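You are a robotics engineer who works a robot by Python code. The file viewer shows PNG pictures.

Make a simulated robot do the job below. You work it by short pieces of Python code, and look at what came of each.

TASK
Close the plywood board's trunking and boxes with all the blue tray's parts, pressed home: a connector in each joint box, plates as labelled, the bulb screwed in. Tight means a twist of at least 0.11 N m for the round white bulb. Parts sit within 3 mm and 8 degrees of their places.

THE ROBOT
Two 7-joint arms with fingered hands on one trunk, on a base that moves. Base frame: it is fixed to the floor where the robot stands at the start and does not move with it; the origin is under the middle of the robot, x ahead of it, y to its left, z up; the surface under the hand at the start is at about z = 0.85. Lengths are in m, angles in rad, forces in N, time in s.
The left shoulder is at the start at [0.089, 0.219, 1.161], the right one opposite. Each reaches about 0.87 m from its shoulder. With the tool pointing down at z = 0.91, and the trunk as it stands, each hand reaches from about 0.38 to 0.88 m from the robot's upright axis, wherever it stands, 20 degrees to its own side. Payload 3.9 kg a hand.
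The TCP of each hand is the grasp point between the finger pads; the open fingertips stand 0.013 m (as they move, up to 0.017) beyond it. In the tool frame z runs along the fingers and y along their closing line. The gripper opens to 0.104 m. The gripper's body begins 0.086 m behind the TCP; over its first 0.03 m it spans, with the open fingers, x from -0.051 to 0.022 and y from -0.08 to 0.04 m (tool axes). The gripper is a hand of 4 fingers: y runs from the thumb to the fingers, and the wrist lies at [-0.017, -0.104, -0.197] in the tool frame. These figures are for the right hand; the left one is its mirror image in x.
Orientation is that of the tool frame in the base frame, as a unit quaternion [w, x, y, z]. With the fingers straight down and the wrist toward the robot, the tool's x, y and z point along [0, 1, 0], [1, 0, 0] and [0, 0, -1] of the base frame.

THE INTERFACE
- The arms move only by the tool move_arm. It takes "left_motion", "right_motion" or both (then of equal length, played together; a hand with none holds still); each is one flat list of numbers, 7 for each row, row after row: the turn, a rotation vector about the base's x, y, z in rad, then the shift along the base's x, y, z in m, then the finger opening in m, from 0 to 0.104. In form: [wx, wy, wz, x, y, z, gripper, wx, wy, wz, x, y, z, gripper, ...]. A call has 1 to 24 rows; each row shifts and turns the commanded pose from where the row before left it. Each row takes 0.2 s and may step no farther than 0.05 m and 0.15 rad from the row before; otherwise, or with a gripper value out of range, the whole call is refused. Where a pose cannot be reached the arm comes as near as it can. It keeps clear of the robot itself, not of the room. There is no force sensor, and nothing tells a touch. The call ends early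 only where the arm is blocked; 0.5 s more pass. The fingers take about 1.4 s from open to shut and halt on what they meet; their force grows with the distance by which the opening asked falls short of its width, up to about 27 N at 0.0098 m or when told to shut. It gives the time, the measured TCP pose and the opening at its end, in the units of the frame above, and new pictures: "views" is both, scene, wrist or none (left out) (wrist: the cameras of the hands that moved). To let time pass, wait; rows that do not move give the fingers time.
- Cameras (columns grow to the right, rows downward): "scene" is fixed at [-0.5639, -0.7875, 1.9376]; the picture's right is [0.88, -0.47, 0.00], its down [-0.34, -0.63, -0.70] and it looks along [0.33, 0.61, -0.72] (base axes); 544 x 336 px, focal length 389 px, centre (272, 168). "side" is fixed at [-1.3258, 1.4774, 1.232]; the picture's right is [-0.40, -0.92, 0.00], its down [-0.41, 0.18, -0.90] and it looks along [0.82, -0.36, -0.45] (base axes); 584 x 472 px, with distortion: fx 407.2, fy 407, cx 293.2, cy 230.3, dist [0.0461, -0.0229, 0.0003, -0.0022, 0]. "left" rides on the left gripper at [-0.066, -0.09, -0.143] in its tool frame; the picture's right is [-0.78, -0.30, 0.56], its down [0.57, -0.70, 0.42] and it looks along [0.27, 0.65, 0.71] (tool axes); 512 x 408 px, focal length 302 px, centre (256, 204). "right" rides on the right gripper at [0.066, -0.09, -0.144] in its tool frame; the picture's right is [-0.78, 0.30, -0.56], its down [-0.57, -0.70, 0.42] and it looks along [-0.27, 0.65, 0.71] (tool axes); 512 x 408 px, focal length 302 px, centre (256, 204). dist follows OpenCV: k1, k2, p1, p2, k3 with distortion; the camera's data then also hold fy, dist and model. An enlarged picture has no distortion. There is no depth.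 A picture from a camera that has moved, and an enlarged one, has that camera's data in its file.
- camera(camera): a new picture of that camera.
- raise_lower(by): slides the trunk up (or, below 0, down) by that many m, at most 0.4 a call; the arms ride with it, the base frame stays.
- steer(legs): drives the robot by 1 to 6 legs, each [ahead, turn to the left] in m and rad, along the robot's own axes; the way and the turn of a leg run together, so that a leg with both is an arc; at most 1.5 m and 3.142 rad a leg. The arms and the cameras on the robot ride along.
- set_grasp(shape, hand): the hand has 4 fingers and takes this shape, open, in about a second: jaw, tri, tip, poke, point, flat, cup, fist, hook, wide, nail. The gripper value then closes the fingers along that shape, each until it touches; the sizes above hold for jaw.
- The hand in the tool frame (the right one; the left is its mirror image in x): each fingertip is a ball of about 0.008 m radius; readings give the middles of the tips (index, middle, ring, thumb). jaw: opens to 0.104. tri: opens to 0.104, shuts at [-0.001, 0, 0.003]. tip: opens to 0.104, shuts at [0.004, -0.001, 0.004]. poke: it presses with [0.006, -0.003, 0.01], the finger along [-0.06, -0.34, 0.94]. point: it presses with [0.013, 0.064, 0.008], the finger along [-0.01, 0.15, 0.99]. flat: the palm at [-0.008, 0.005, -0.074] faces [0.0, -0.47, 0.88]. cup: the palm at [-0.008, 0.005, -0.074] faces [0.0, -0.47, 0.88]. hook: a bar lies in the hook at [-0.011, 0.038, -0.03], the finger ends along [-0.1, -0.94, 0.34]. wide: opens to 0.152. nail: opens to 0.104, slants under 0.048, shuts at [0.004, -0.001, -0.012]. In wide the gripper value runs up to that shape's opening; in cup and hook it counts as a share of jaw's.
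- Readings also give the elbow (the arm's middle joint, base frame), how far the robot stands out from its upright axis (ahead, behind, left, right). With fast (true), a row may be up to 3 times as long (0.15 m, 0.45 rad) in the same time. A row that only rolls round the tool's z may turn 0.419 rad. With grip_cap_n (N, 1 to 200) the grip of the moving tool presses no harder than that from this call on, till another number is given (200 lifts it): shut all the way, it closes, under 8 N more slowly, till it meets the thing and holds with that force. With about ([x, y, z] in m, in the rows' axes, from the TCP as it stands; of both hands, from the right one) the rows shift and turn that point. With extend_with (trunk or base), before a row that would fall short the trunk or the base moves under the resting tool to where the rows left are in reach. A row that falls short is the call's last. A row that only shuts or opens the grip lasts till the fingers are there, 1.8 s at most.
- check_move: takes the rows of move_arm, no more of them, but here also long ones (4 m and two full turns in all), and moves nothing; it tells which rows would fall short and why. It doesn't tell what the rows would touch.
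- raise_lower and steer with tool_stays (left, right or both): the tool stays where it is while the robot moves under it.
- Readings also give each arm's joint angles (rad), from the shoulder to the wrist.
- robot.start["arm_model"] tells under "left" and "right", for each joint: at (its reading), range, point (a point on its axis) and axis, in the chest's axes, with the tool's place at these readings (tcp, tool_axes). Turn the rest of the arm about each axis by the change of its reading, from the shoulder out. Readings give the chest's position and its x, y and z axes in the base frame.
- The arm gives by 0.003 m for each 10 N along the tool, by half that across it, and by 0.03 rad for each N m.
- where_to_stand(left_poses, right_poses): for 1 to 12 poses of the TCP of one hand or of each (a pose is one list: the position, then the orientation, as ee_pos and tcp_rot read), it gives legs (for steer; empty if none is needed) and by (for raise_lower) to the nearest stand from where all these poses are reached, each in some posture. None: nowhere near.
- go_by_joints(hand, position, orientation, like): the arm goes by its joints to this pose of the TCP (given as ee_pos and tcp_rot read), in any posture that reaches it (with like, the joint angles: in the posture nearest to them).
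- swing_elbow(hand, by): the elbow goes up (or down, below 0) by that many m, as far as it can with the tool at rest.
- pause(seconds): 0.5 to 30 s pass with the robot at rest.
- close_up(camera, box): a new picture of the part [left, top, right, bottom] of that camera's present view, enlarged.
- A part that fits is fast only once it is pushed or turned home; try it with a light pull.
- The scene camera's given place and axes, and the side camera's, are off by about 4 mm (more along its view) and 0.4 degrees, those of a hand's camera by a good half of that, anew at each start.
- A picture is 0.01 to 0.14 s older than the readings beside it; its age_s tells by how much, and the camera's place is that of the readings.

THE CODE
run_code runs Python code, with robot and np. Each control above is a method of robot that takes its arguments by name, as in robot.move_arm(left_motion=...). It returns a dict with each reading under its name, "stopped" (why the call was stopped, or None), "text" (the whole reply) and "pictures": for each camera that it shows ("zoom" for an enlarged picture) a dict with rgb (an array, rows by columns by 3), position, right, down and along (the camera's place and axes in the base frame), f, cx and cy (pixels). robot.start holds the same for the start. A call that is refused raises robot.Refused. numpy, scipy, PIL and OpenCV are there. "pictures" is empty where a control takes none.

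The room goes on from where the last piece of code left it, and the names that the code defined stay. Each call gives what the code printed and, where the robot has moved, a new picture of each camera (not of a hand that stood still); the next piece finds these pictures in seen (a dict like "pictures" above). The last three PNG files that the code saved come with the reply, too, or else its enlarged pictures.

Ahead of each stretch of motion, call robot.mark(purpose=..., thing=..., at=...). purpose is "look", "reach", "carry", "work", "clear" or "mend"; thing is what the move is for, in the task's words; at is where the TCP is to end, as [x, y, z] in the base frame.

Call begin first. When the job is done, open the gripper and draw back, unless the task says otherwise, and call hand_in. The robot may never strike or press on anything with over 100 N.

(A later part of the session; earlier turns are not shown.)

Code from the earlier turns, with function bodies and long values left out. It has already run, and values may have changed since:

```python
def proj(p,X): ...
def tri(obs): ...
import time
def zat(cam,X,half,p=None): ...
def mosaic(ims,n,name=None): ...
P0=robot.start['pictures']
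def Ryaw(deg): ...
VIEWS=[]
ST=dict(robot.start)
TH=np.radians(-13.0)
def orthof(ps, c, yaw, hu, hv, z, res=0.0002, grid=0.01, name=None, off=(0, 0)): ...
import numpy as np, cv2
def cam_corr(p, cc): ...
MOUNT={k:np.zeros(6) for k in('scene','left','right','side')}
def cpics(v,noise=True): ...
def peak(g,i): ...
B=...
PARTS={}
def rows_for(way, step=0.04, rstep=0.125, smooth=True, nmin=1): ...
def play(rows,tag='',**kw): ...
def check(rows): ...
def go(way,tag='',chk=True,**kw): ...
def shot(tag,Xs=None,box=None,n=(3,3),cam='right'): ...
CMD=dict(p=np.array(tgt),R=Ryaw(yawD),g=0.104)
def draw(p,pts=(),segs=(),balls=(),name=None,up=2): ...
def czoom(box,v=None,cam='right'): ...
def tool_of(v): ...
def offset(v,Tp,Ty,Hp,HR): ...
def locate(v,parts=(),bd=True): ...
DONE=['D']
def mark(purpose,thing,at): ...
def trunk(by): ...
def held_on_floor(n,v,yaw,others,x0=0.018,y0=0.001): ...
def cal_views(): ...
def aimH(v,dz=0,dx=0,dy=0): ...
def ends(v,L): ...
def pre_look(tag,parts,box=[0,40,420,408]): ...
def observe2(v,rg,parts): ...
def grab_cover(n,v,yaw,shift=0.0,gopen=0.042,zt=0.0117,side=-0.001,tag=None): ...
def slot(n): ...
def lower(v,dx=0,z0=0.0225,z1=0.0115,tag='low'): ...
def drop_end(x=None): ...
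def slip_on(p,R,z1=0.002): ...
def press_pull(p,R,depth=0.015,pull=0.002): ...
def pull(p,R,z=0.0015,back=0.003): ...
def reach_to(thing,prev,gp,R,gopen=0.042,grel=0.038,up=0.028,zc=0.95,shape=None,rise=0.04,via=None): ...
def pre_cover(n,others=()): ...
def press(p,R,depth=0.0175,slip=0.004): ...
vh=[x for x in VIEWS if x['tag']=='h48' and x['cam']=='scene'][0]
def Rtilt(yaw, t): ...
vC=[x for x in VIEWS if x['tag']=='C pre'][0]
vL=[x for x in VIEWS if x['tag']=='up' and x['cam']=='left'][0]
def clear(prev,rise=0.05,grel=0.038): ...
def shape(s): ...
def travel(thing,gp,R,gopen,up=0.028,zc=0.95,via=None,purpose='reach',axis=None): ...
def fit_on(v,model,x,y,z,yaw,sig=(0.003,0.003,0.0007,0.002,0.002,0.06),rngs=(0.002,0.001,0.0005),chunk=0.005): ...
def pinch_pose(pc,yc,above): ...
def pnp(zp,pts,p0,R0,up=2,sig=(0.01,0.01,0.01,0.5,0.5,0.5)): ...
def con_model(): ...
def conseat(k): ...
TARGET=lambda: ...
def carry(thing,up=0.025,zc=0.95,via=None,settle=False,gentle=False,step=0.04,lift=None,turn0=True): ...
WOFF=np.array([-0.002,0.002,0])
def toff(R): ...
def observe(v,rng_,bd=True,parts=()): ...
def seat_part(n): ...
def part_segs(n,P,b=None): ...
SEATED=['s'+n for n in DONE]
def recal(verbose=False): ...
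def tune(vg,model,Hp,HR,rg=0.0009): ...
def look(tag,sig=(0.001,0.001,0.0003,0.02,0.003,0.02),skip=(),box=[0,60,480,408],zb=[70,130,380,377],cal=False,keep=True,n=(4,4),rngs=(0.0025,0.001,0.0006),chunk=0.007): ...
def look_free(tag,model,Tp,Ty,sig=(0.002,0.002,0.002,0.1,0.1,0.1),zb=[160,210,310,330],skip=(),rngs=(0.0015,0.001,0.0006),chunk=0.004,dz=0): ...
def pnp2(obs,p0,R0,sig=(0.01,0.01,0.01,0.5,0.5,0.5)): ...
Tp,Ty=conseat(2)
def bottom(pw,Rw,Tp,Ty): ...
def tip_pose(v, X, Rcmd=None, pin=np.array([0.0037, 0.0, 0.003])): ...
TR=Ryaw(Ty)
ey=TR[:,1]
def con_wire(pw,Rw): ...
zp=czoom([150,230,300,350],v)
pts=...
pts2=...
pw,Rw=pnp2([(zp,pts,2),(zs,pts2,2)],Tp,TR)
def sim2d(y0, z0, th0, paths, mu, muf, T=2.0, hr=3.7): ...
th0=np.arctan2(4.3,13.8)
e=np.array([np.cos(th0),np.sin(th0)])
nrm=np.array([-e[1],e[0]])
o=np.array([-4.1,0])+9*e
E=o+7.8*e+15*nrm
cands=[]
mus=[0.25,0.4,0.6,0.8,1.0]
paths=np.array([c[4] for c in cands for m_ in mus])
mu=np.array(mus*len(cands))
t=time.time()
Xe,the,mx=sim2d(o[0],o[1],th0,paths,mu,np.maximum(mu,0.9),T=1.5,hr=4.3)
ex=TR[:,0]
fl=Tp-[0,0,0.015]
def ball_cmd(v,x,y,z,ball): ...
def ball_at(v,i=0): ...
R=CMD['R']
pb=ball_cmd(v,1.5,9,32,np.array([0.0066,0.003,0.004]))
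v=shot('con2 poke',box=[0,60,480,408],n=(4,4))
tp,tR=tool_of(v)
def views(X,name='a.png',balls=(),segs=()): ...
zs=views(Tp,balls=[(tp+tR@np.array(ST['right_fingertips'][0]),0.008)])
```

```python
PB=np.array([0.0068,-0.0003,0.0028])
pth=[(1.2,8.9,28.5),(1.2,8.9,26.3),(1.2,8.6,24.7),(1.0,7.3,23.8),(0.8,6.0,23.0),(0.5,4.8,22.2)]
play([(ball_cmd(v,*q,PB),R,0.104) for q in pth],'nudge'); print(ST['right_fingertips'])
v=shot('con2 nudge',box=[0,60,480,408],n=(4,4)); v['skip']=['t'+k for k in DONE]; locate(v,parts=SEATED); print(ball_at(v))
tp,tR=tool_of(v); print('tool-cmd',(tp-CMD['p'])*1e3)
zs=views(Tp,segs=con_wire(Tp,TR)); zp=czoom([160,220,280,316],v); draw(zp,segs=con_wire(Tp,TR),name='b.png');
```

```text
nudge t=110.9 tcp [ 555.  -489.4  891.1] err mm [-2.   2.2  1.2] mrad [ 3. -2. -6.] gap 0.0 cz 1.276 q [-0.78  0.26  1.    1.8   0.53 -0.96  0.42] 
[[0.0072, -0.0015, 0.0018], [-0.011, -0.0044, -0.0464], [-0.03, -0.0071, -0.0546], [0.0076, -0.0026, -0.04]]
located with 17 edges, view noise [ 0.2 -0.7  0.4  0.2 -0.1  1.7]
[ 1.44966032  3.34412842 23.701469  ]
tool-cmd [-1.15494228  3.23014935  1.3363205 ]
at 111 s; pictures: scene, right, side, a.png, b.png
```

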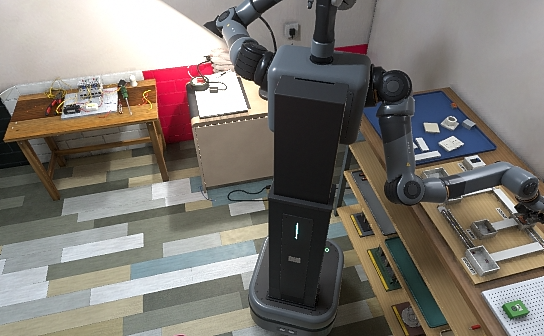

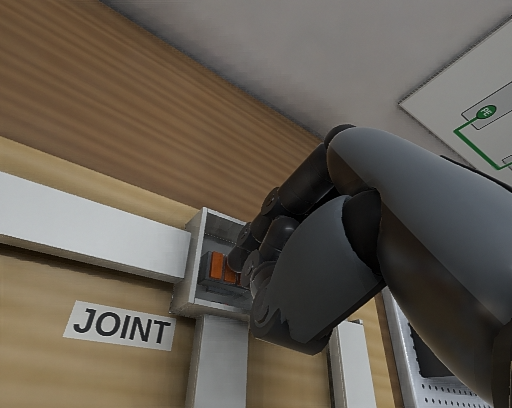

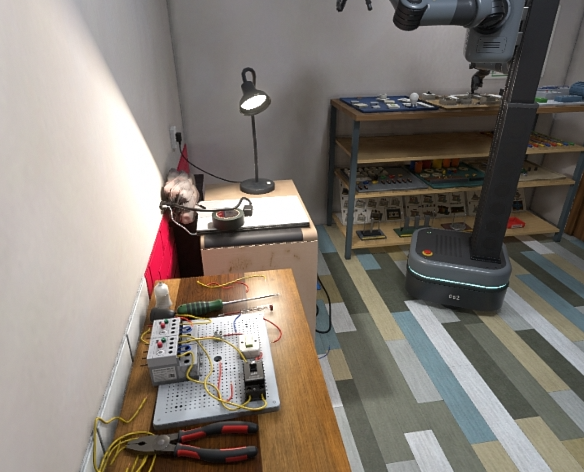

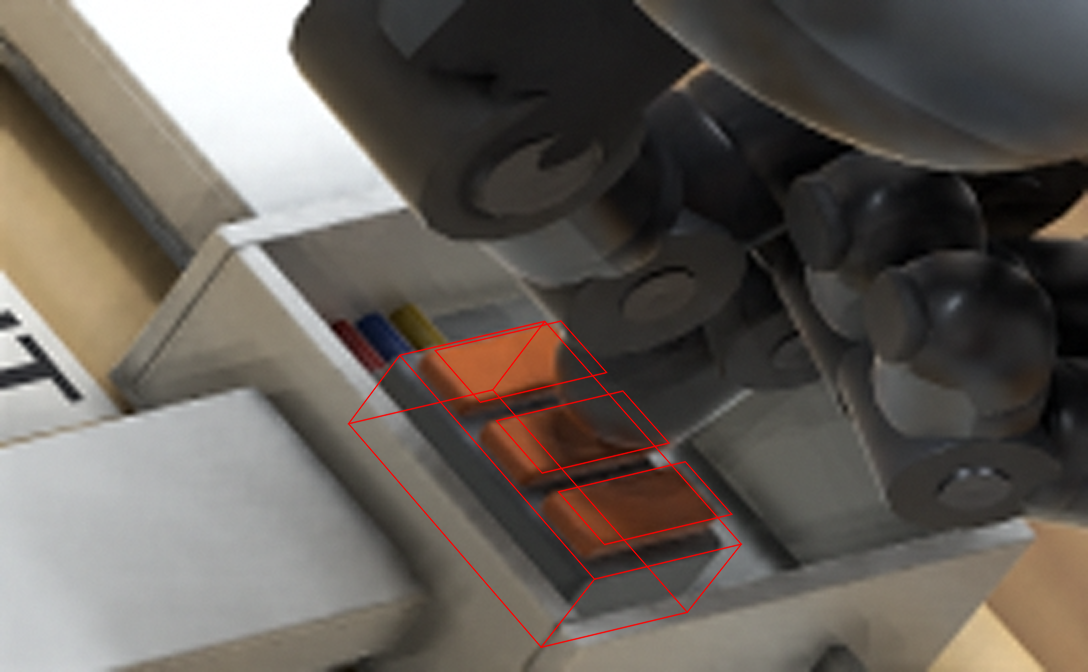

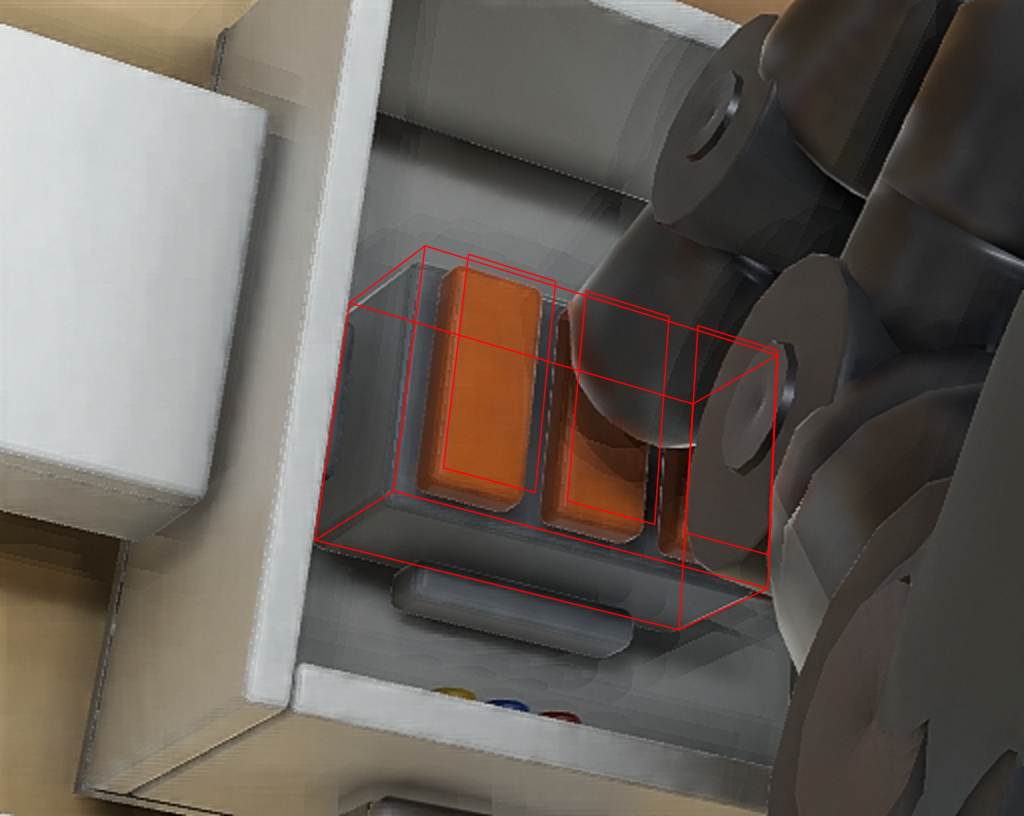

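```python
def grab(X,half=14): return cam_corr(zat('scene',X,half,P0['scene']),[MOUNT['scene']])
def shift_px(a_,b_,box,up=2):
    l,t,r,b=[int(q/up) for q in box]
    A=cv2.cvtColor(a_['rgb'],cv2.COLOR_RGB2GRAY).astype(np.float32);Bm=cv2.cvtColor(b_['rgb'],cv2.COLOR_RGB2GRAY).astype(np.float32)
    A=(a_['rgb'][...,0].astype(np.float32)-a_['rgb'][...,2]);Bm=(b_['rgb'][...,0].astype(np.float32)-b_['rgb'][...,2])
    m=cv2.matchTemplate(Bm[t-12:b+12,l-12:r+12],A[t:b,l:r],cv2.TM_CCOEFF_NORMED);j,i=np.unravel_index(m.argmax(),m.shape)
    return np.array([peak(m[j],i)-12,peak(m[:,i],j)-12]),m.max()
z0=grab(Tp); print('px per mm down',proj(z0,Tp-[0,0,0.001])-proj(z0,Tp))
p1=CMD['p'].copy()
mark('work','connector',p1-[0,0,0.002])
play([(p1+[0,0,-z]+ey*0.05*z,R,0.104) for z in (0.003,0.006,0.009)],'press'); print(ST['right_fingertips'])
z1=grab(Tp); print(shift_px(z0,z1,(530,490,700,575)))
v=shot('con2 press',box=[0,60,480,408],n=(4,4)); v['skip']=['t'+k for k in DONE]; locate(v,parts=SEATED); print(ball_at(v))
tp,tR=tool_of(v); print('tool-cmd',(tp-CMD['p'])*1e3)
zs=views(Tp,segs=con_wire(Tp,TR)); zp=czoom([160,220,280,316],v); draw(zp,segs=con_wire(Tp,TR),name='b.png');
```

```text
px per mm down [-2.21103874  2.87074523]
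press t=111.8 tcp [ 556.2 -490.1  890.4] err mm [-1.2  1.6  9.5] mrad [ 0. -9. -8.] gap 0.0 cz 1.275 q [-0.77  0.26  1.    1.79  0.53 -0.95  0.41] 
[[0.006, -0.0036, 0.0013], [-0.011, -0.0044, -0.0464], [-0.03, -0.0071, -0.0546], [0.0076, -0.0026, -0.04]]
(array([-0.54481381,  0.24867788]), np.float32(0.9927496))
located with 16 edges, view noise [ 0.3 -0.5 -0.4 -0.1  0.4  0.7]
[ 0.56649784  1.92719389 23.20917354]
tool-cmd [-0.74671046  2.76062995  9.4497358 ]
at 112 s; pictures: scene, side, a.png, b.png
```

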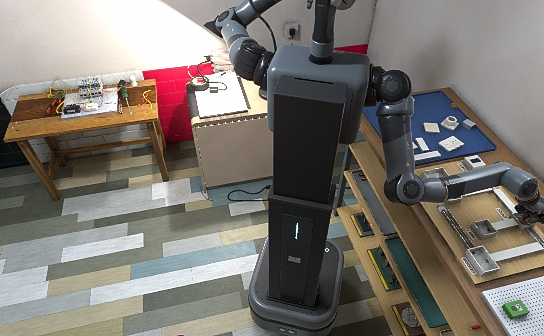

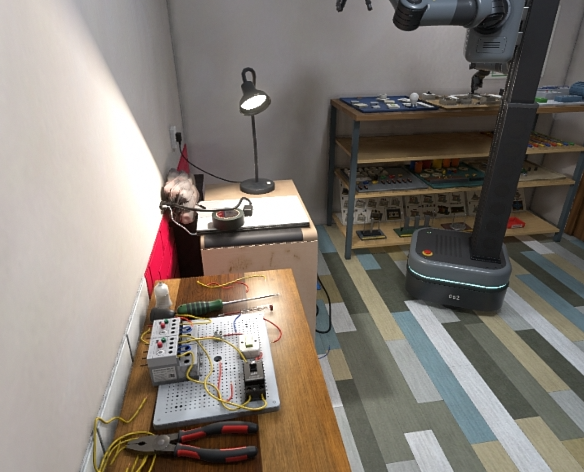

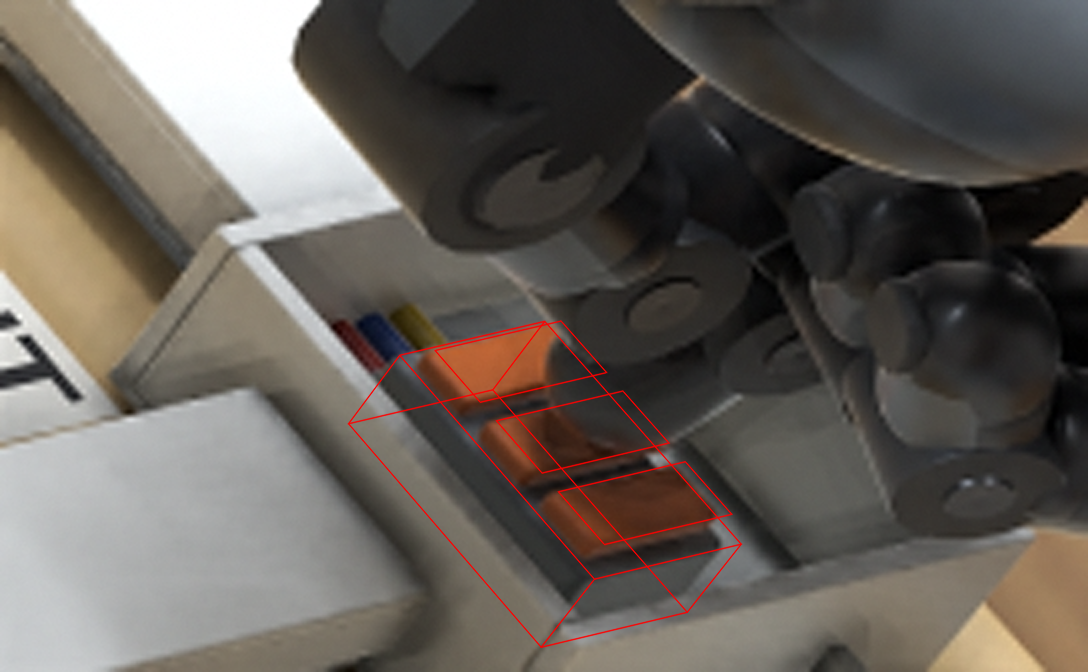

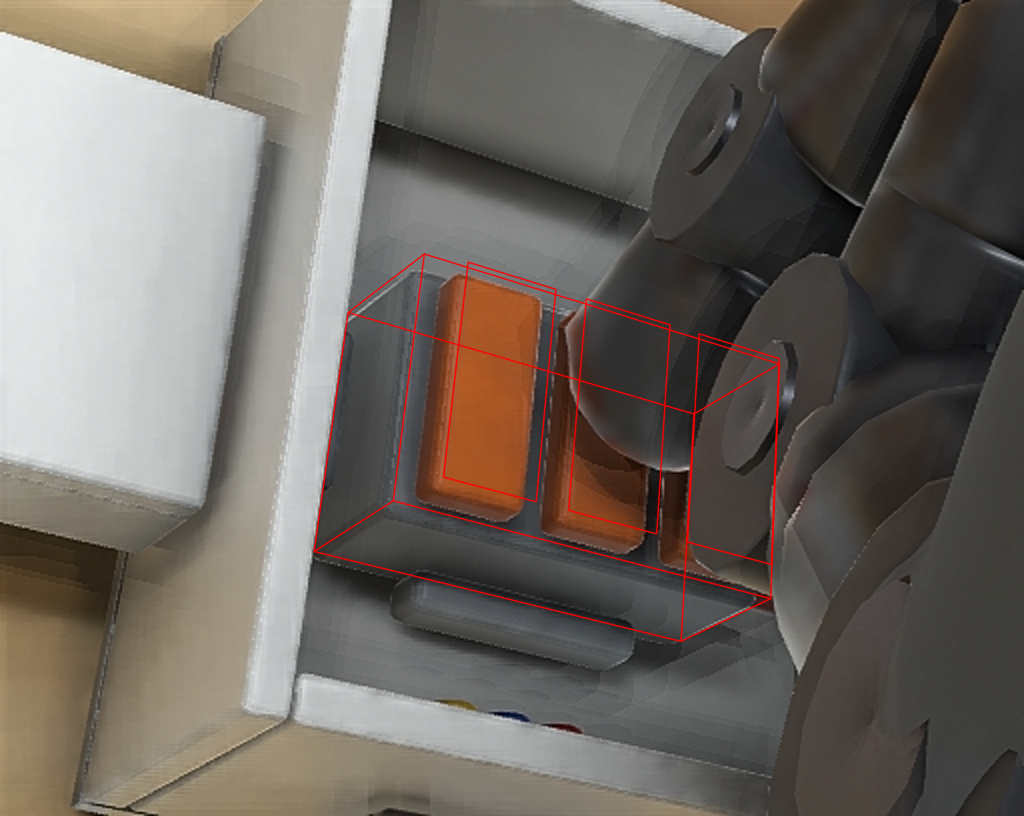

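```python
play([(p1+[0,0,-z]+ey*0.08*z,R,0.104) for z in (0.012,0.0145)],'press'); print(ST['right_fingertips'])
z2=grab(Tp); print(shift_px(z0,z2,(530,490,700,575)))
v=shot('con2 press',box=[0,60,480,408],n=(4,4)); v['skip']=['t'+k for k in DONE]; locate(v,parts=SEATED); print(ball_at(v))
tp,tR=tool_of(v); print('tool-cmd',(tp-CMD['p'])*1e3)
zs=views(Tp,segs=con_wire(Tp,TR));
```

```text
press t=112.7 tcp [ 556.8 -489.6  889.6] err mm [-1.3  2.3 14.2] mrad [  0. -13.  -8.] gap 0.0 cz 1.275 q [-0.77  0.27  1.    1.78  0.52 -0.94  0.41] 
[[0.0062, -0.0052, 0.0009], [-0.011, -0.0044, -0.0464], [-0.03, -0.0071, -0.0546], [0.0068, -0.0042, -0.0408]]
(array([-0.71814808,  0.26168486]), np.float32(0.99016076))
located with 17 edges, view noise [ 0.8 -1.   0.9  0.7  0.2  0.8]
[ 1.06096243  1.5796721  23.0406504 ]
tool-cmd [-0.37443747  2.49385844 14.4793676 ]
at 113 s; pictures: scene, side, a.png
```

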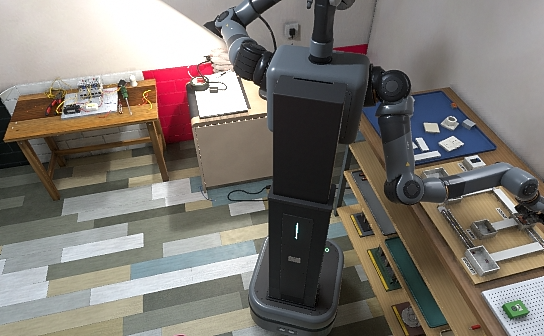

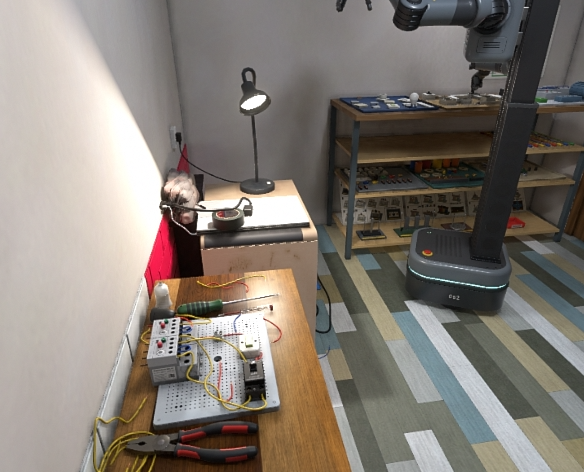

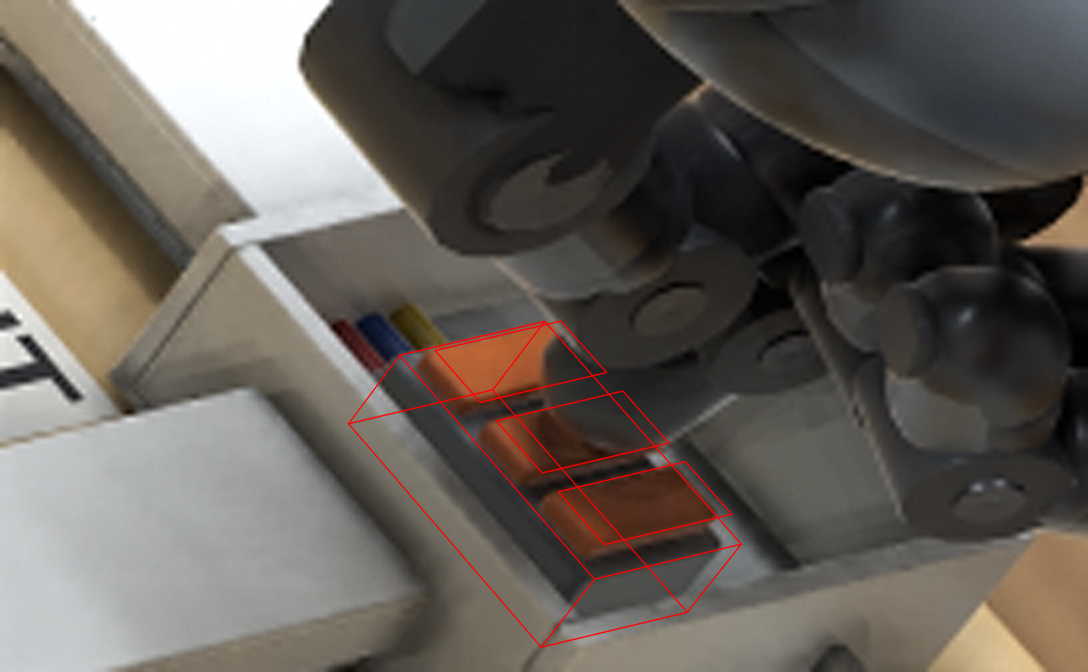

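```python
play([(p1+[0,0,-z]+ey*y,R,0.104) for z,y in ((0.007,0.0006),(0.0012,0.0002),(0.0012,0.0015),(0.0012,0.003))],'drag'); print(ST['right_fingertips'])
z3=grab(Tp); print(shift_px(z0,z3,(530,490,700,575)),'px per mm +y',proj(z0,Tp+ey*0.001)-proj(z0,Tp))
v=shot('con2 press drag',box=[0,60,480,408],n=(4,4)); v['skip']=['t'+k for k in DONE]; locate(v,parts=SEATED); print(ball_at(v))
tp,tR=tool_of(v); print('tool-cmd',(tp-CMD['p'])*1e3)
zs=views(Tp,segs=con_wire(Tp,TR))
mosaic([orthof(cpics(v),Tp,TH,0.03,0.03,B['zb']-z,0.00012,0.005) for z in (0.009,0.024)],2,'b.png');
```

```text
drag t=114.0 tcp [ 557.8 -489.8  892.3] err mm [-2.1  2.5  3.6] mrad [ 2. -0. -8.] gap 0.0 cz 1.277 q [-0.77  0.27  1.    1.8   0.53 -0.96  0.42] 
[[0.0075, -0.0018, 0.0033], [-0.011, -0.0044, -0.0464], [-0.03, -0.0071, -0.0546], [0.0059, -0.003, -0.0405]]
(array([12.       , -6.7068989]), np.float32(0.934511)) px per mm +y [ 4.05970842 -0.95719373]
located with 16 edges, view noise [-0.  -1.5 -0.1  0.8  0.1  1.2]
[ 2.23152849  6.05650193 21.78584188]
tool-cmd [-1.19836417  3.67632919  2.12974974]
at 114 s; pictures: scene, side, a.png, b.png
```

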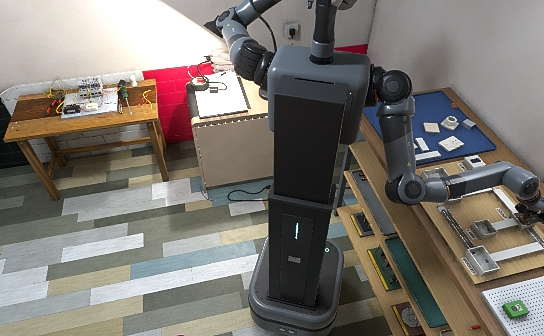

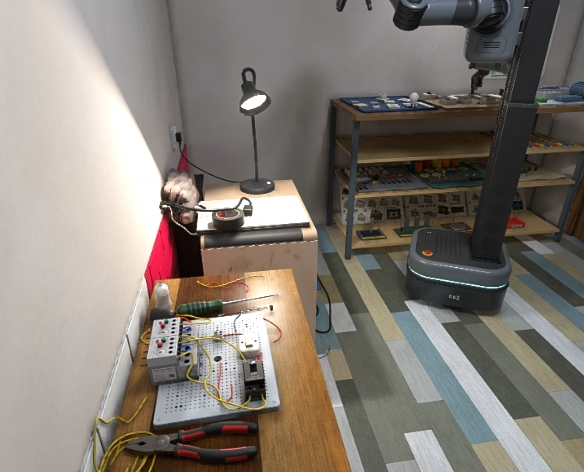

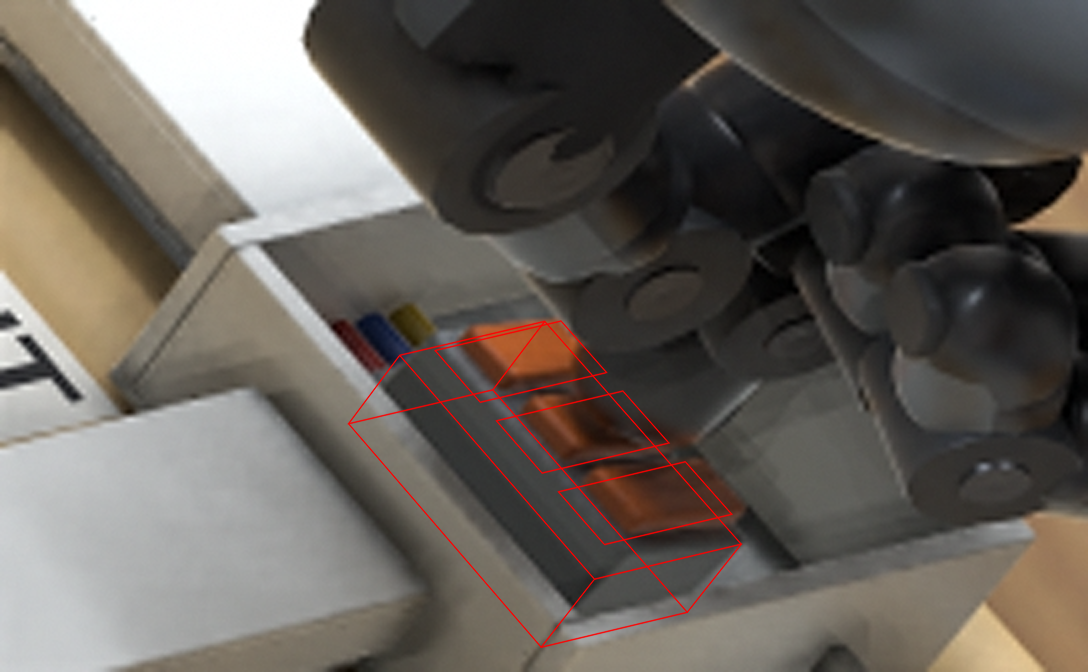

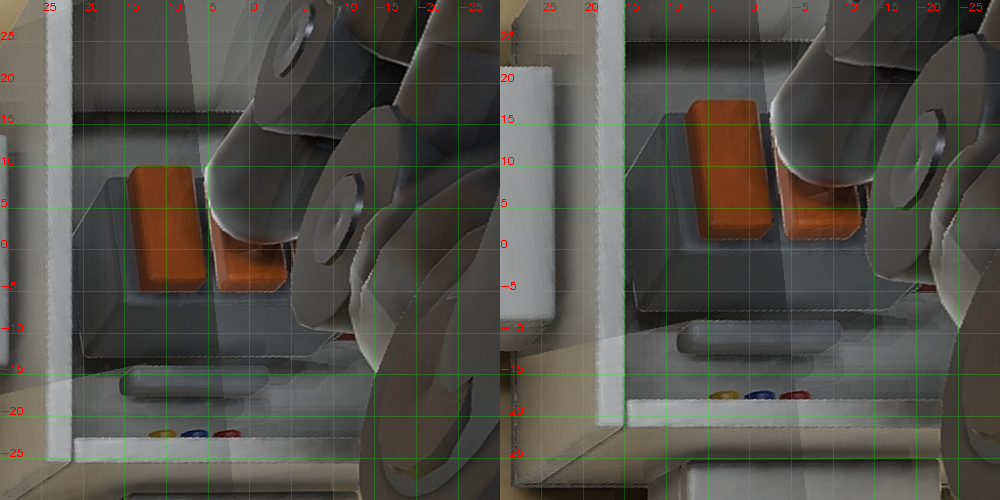

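```python
play([(p1+[0,0,z]+ey*y-ex*x,R,0.104) for z,y,x in ((-0.0012,0.001,0),(-0.0008,-0.001,0.0002),(0.0,-0.002,0.0005),(0.004,-0.0025,0.0008))],'back'); print(ST['right_fingertips'])
z4=grab(Tp); print(shift_px(z0,z4,(530,490,700,575)))
v=shot('con2 level',box=[0,60,480,408],n=(4,4)); v['skip']=['t'+k for k in DONE]; locate(v,parts=SEATED); print(ball_at(v))
tp,tR=tool_of(v); print('tool-cmd',(tp-CMD['p'])*1e3)
zs=views(Tp,balls=[(tp+tR@np.array(ST['right_fingertips'][0]),0.008)]); zp=czoom([185,235,270,303],v); draw(zp,name='b.png',balls=[(tp+tR@np.array(ST['right_fingertips'][0]),0.008)]);
```

```text
back t=115.6 tcp [ 551.7 -489.5  894.5] err mm [-2.7  2.3  0.6] mrad [ 0.  3. -9.] gap 0.0 cz 1.276 q [-0.79  0.26  1.01  1.82  0.54 -0.97  0.42] 
[[0.0072, 0.0012, 0.0041], [-0.011, -0.0044, -0.0464], [-0.03, -0.0071, -0.0546], [0.0059, -0.003, -0.0405]]
(array([0.53697145, 0.88123423]), np.float32(0.99028736))
located with 21 edges, view noise [-0.1  0.5  0.8 -0.8 -0.2  1.8]
[-0.71217187  3.32519006 24.18558198]
tool-cmd [-1.44131159  2.74381249  0.01397446]
at 116 s; pictures: scene, right, side, a.png, b.png
```

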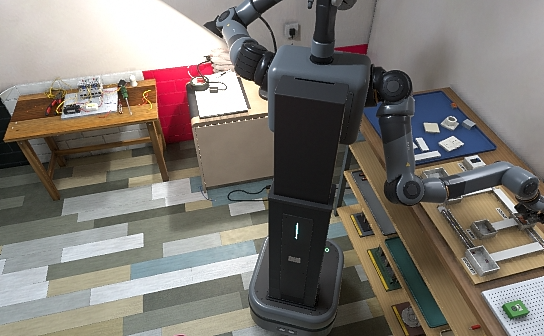

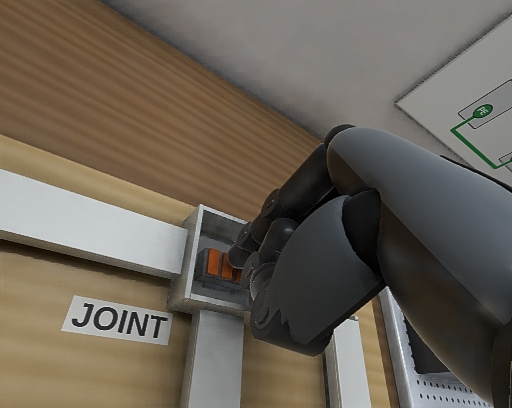

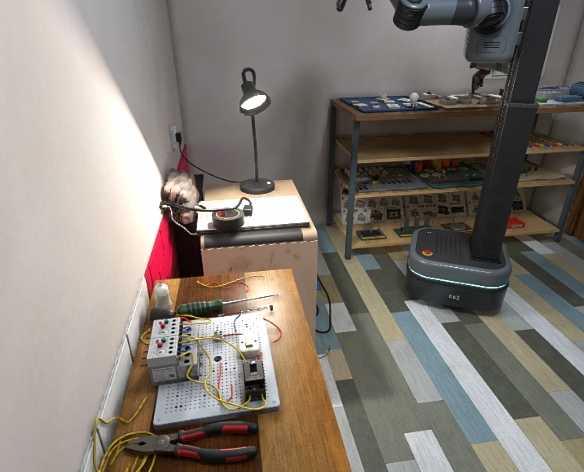

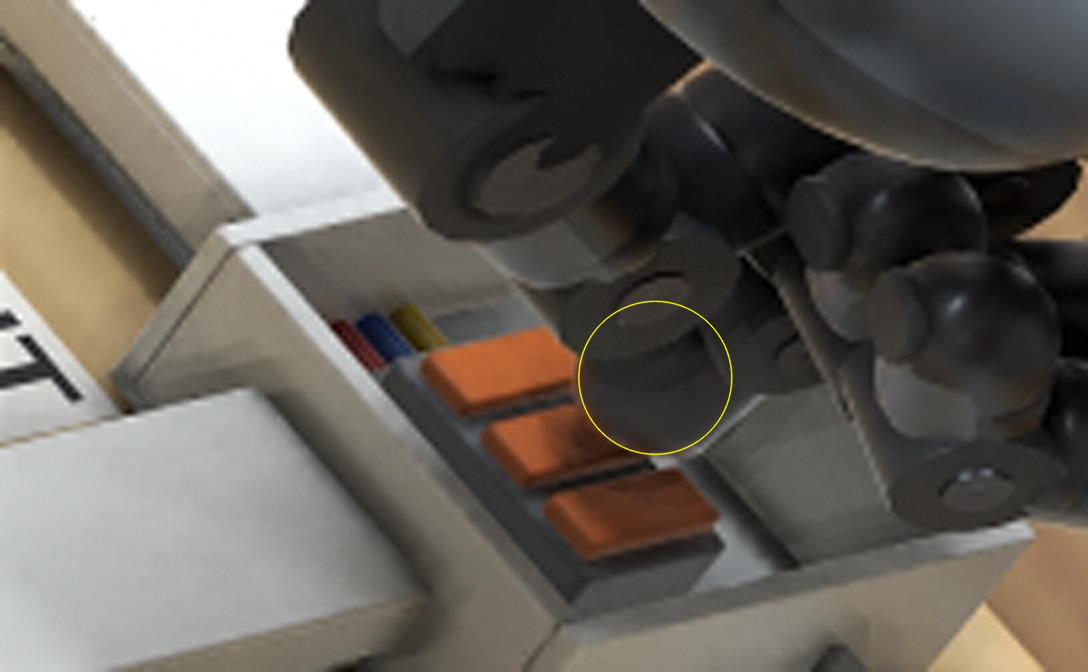

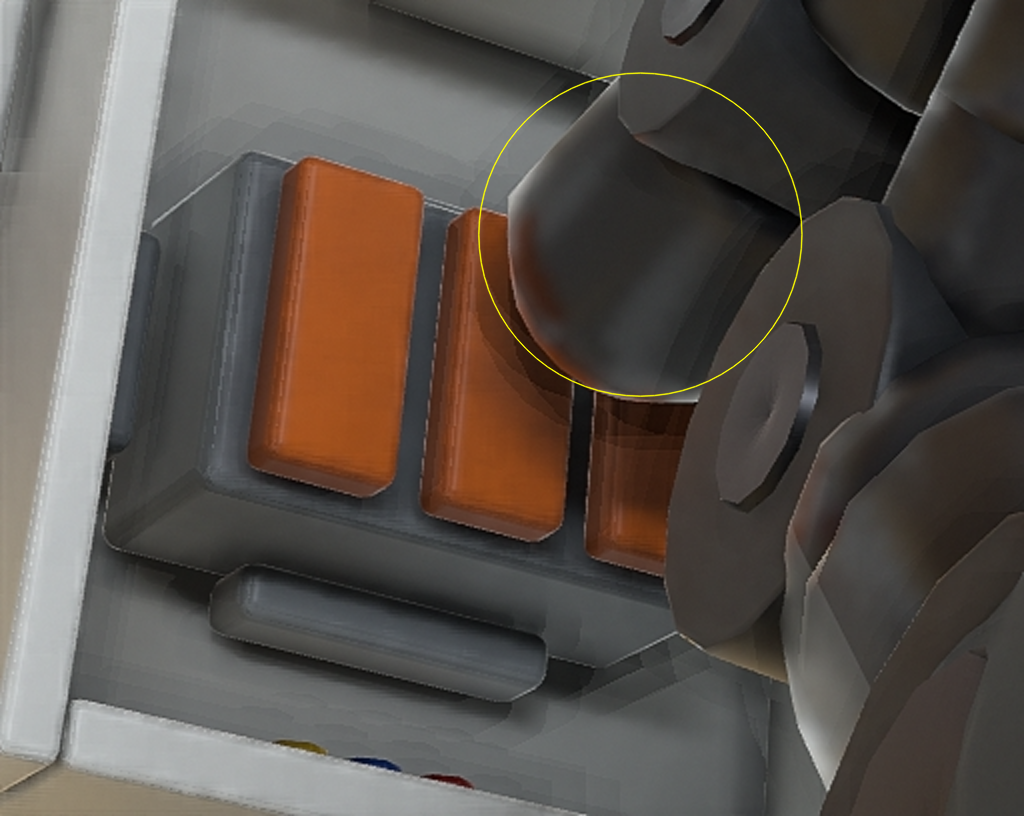

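```python
zs=grab(Tp)
for (uh,vh_),(us,vs_) in (((276,441),(423,365)),((392,470),(459,406)),((449,485),(484,436)),((558,515),(521,478)),((606,533),(547,511))):
    X,r=tri([(zp,uh/2,vh_/2),(zs,us/2,vs_/2)]); print(np.round(np.c_[ex,ey,[0,0,1]].T@(X-fl)*1e3,1),r)
vv=[x for x in VIEWS if x['tag']=='con2 level'][0]
mosaic([orthof(cpics(vv),Tp,TH,0.02,0.02,B['zb']-0.024+z,0.00008,0.005) for z in (0.0145,0.0)]+[orthof([zs],Tp,TH,0.02,0.02,B['zb']-0.024+z,0.00008,0.005) for z in (0.0145,)]+[orthof(cpics(x),(0.815,0.036),np.radians(88),0.02,0.02,B['zf']+0.0145,0.00008,0.005) for x in (vL,vh,vC)],3,'a.png');
```

```text
[12.6 -7.8 13.1] [array([-3.9,  4.4]), array([ 3. , -0.4])]
[ 6.7 -8.2 13.7] [array([-5.1,  5.9]), array([ 4. , -0.5])]
[ 3.1 -7.7 13. ] [array([-4.2,  5. ]), array([ 3.4, -0.5])]
[-2.8 -8.1 13.5] [array([-4.7,  5.7]), array([ 3.9, -0.6])]
[-6.5 -7.6 12.4] [array([-2.9,  3.5]), array([ 2.5, -0.4])]
at 116 s; pictures: a.png
```

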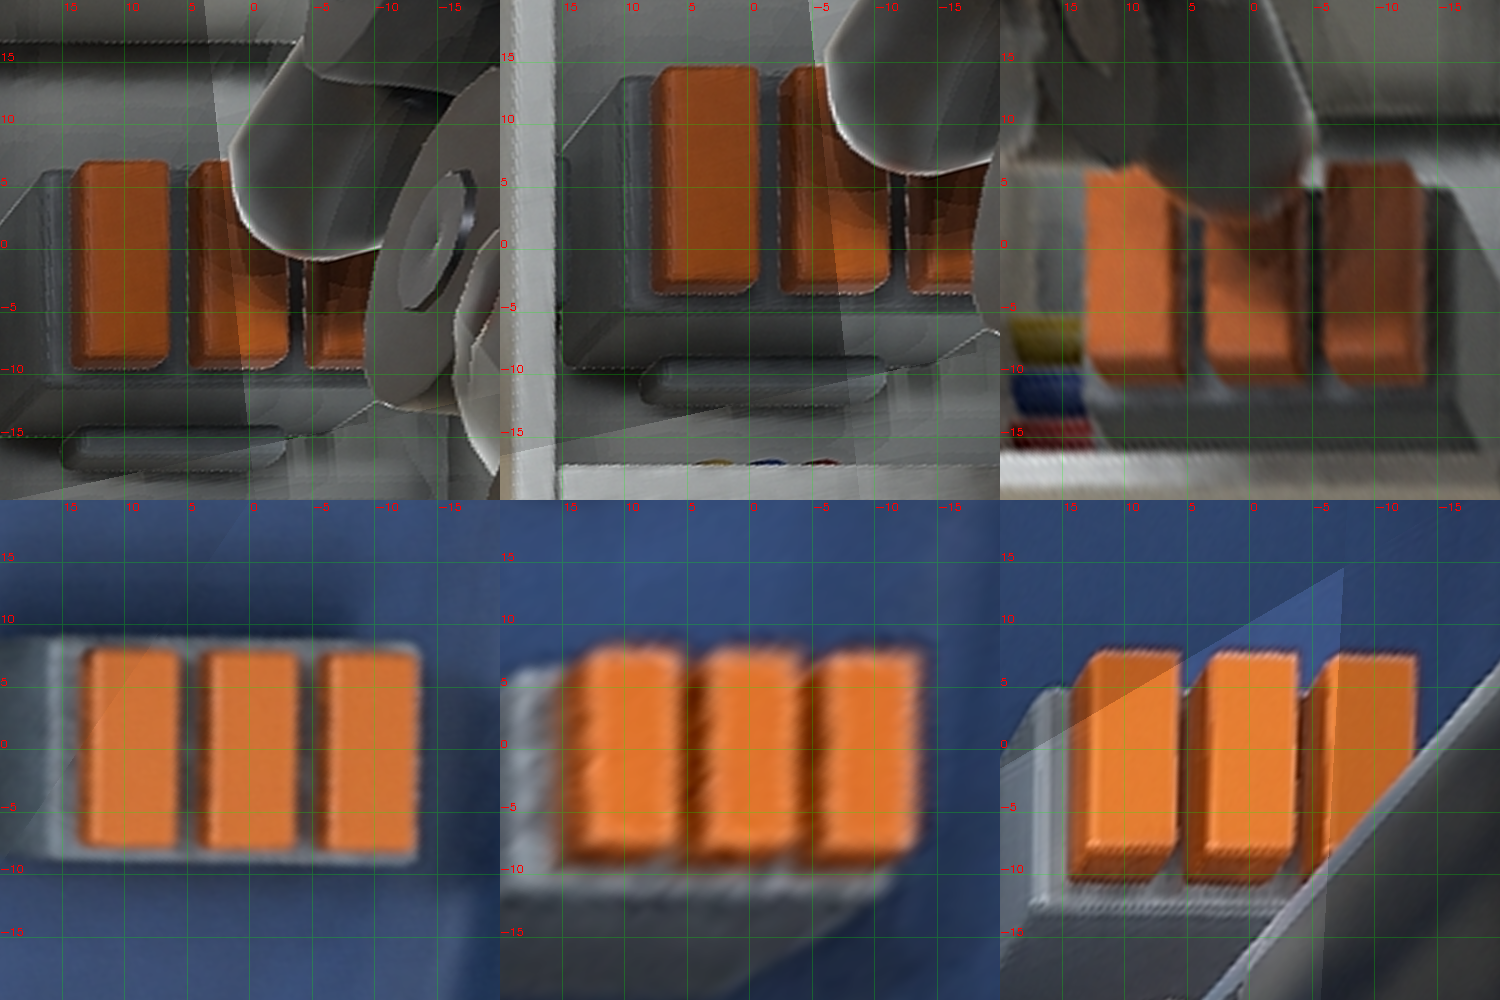

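```python
z5=grab(Tp); p2=CMD['p']-[0,0,0.002]-ey*0.0015
mark('work','connector',p2)
play([(p2+[0,0,-z]+ey*0.08*max(z,0),R,0.104) for z in (-0.001,0.003,0.008,0.013,0.018)],'press'); print(ST['right_fingertips'])
z6=grab(Tp); print(shift_px(z5,z6,(530,490,700,575)))
draw(z6,name='a.png');
```

```text
press t=117.0 tcp [ 552.1 -491.6  891.4] err mm [-2.2  0.2 17.5] mrad [ -9. -21.  -6.] gap 0.0 cz 1.276 q [-0.77  0.25  1.    1.79  0.52 -0.93  0.41] 
[[0.0077, -0.0015, 0.0023], [-0.011, -0.0044, -0.0464], [-0.03, -0.0071, -0.0546], [0.0057, -0.004, -0.0402]]
(array([-1.84838197,  0.23825446]), np.float32(0.97021693))
at 117 s; pictures: scene, right, left, side, a.png
```

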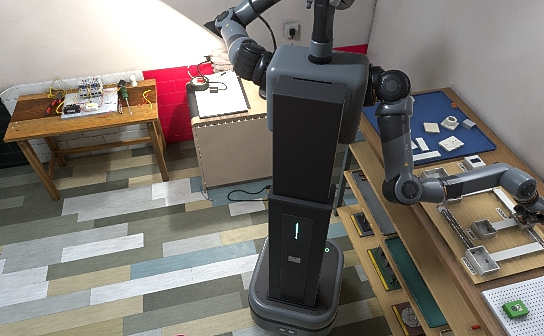

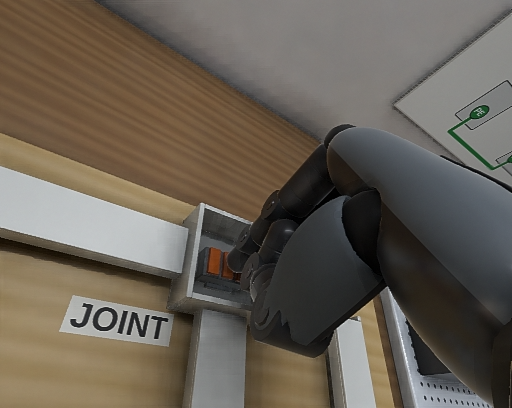

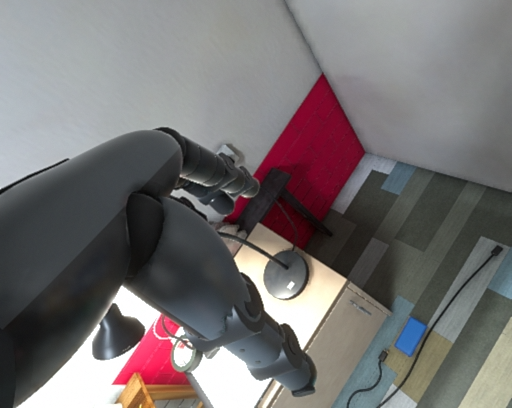

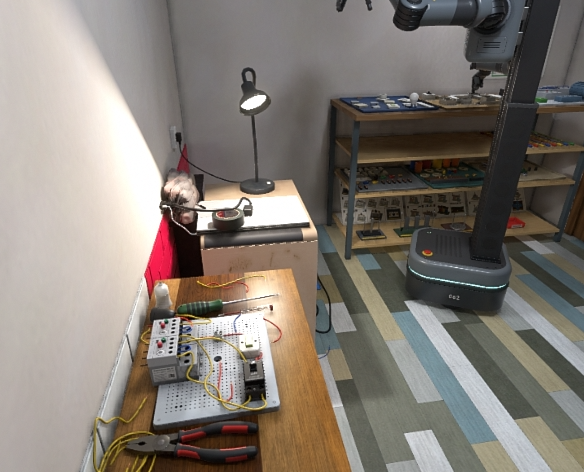

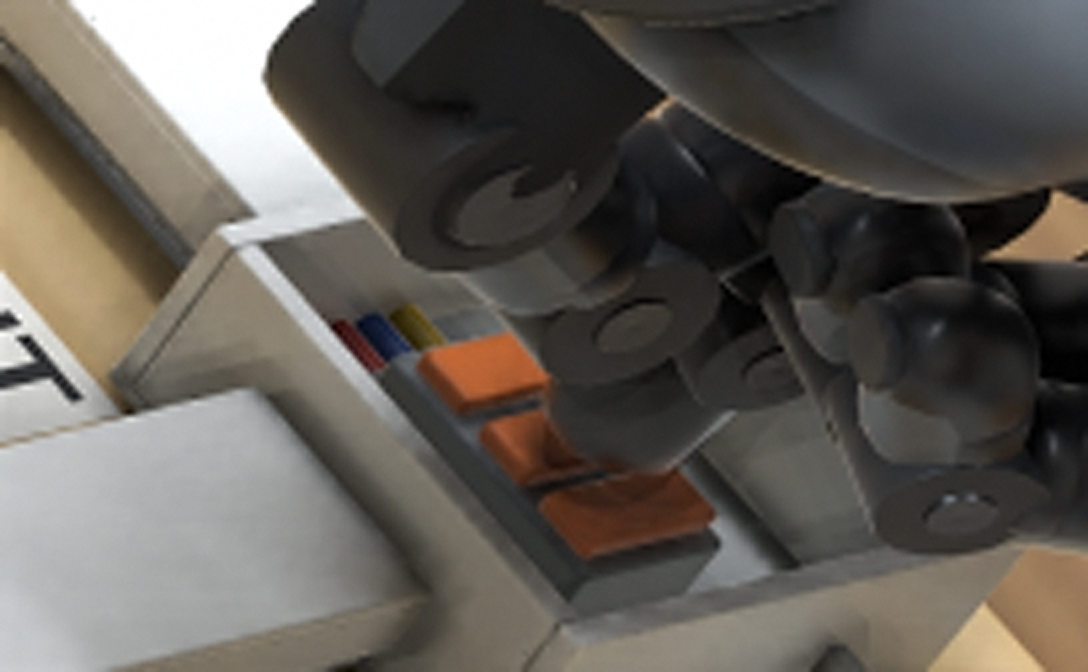

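```python
mark('clear','connector',p2+[0,0,0.08])
play([(p2+[0,0,z],R,0.104) for z in (-0.006,0.004,0.014)],'off')
trunk(0.066)
P=PARTS['G']; yaw=np.degrees(P['yaw'])-90; RG=Rtilt(yaw,2.0); R0=Ryaw(yaw)
gp=np.array([P['x'],P['y'],B['zf']+0.012])-R0[:,0]*0.011
mark('reach','trunking cover (58 mm)',gp)
shape('tri')
z7=grab(Tp); print(shift_px(z5,z7,(530,490,700,575))); draw(z7,name='a.png',segs=con_wire(Tp-[0,0,0.0005],TR))
pre=gp-WOFF-R0[:,0]*0.010+R0[:,1]*0.003+[0,0,0.022]
way=[(np.array([0.60,-0.36,0.97]),Ryaw(-22),0.07),(np.array([0.585,-0.15,0.955]),RG,0.04),(pre+[0.015,-0.03,0.03],RG,0.036),(pre,RG,0.036)]
print(check(rows_for(way)+[(gp,RG,0.036)]))
```

```text
off t=118.1 tcp [ 550.5 -487.7  906. ] err mm [-2.4  3.7  0.1] mrad [ 1.  1. -6.] gap 0.0 cz 1.276 q [-0.8   0.26  1.02  1.85  0.55 -1.    0.42] 
trunk t=119.4 tcp [ 549.6 -489.7  971.9] err mm [-3.3  1.7  0. ] mrad [ 4.  1. -6.] gap 0.0 cz 1.344 q [-0.81  0.26  1.01  1.84  0.55 -0.99  0.43] 
tri [[0.0117, 0.0568, 0.0024], [-0.0117, 0.0543, 0.0049], [-0.03, -0.0071, -0.0546], [0.0013, -0.0573, 0.0021]] 0.0957
(array([ 1.75988975, -3.21118389]), np.float32(0.9108015))
every row is in reach
right fingertips at the last pose, as now bent (base frame): [[0.553, -0.006, 0.864], [0.55, -0.028, 0.862], [0.483, -0.041, 0.919], [0.435, -0.002, 0.865]]
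at 120 s; pictures: scene, right, left, side, a.png
```

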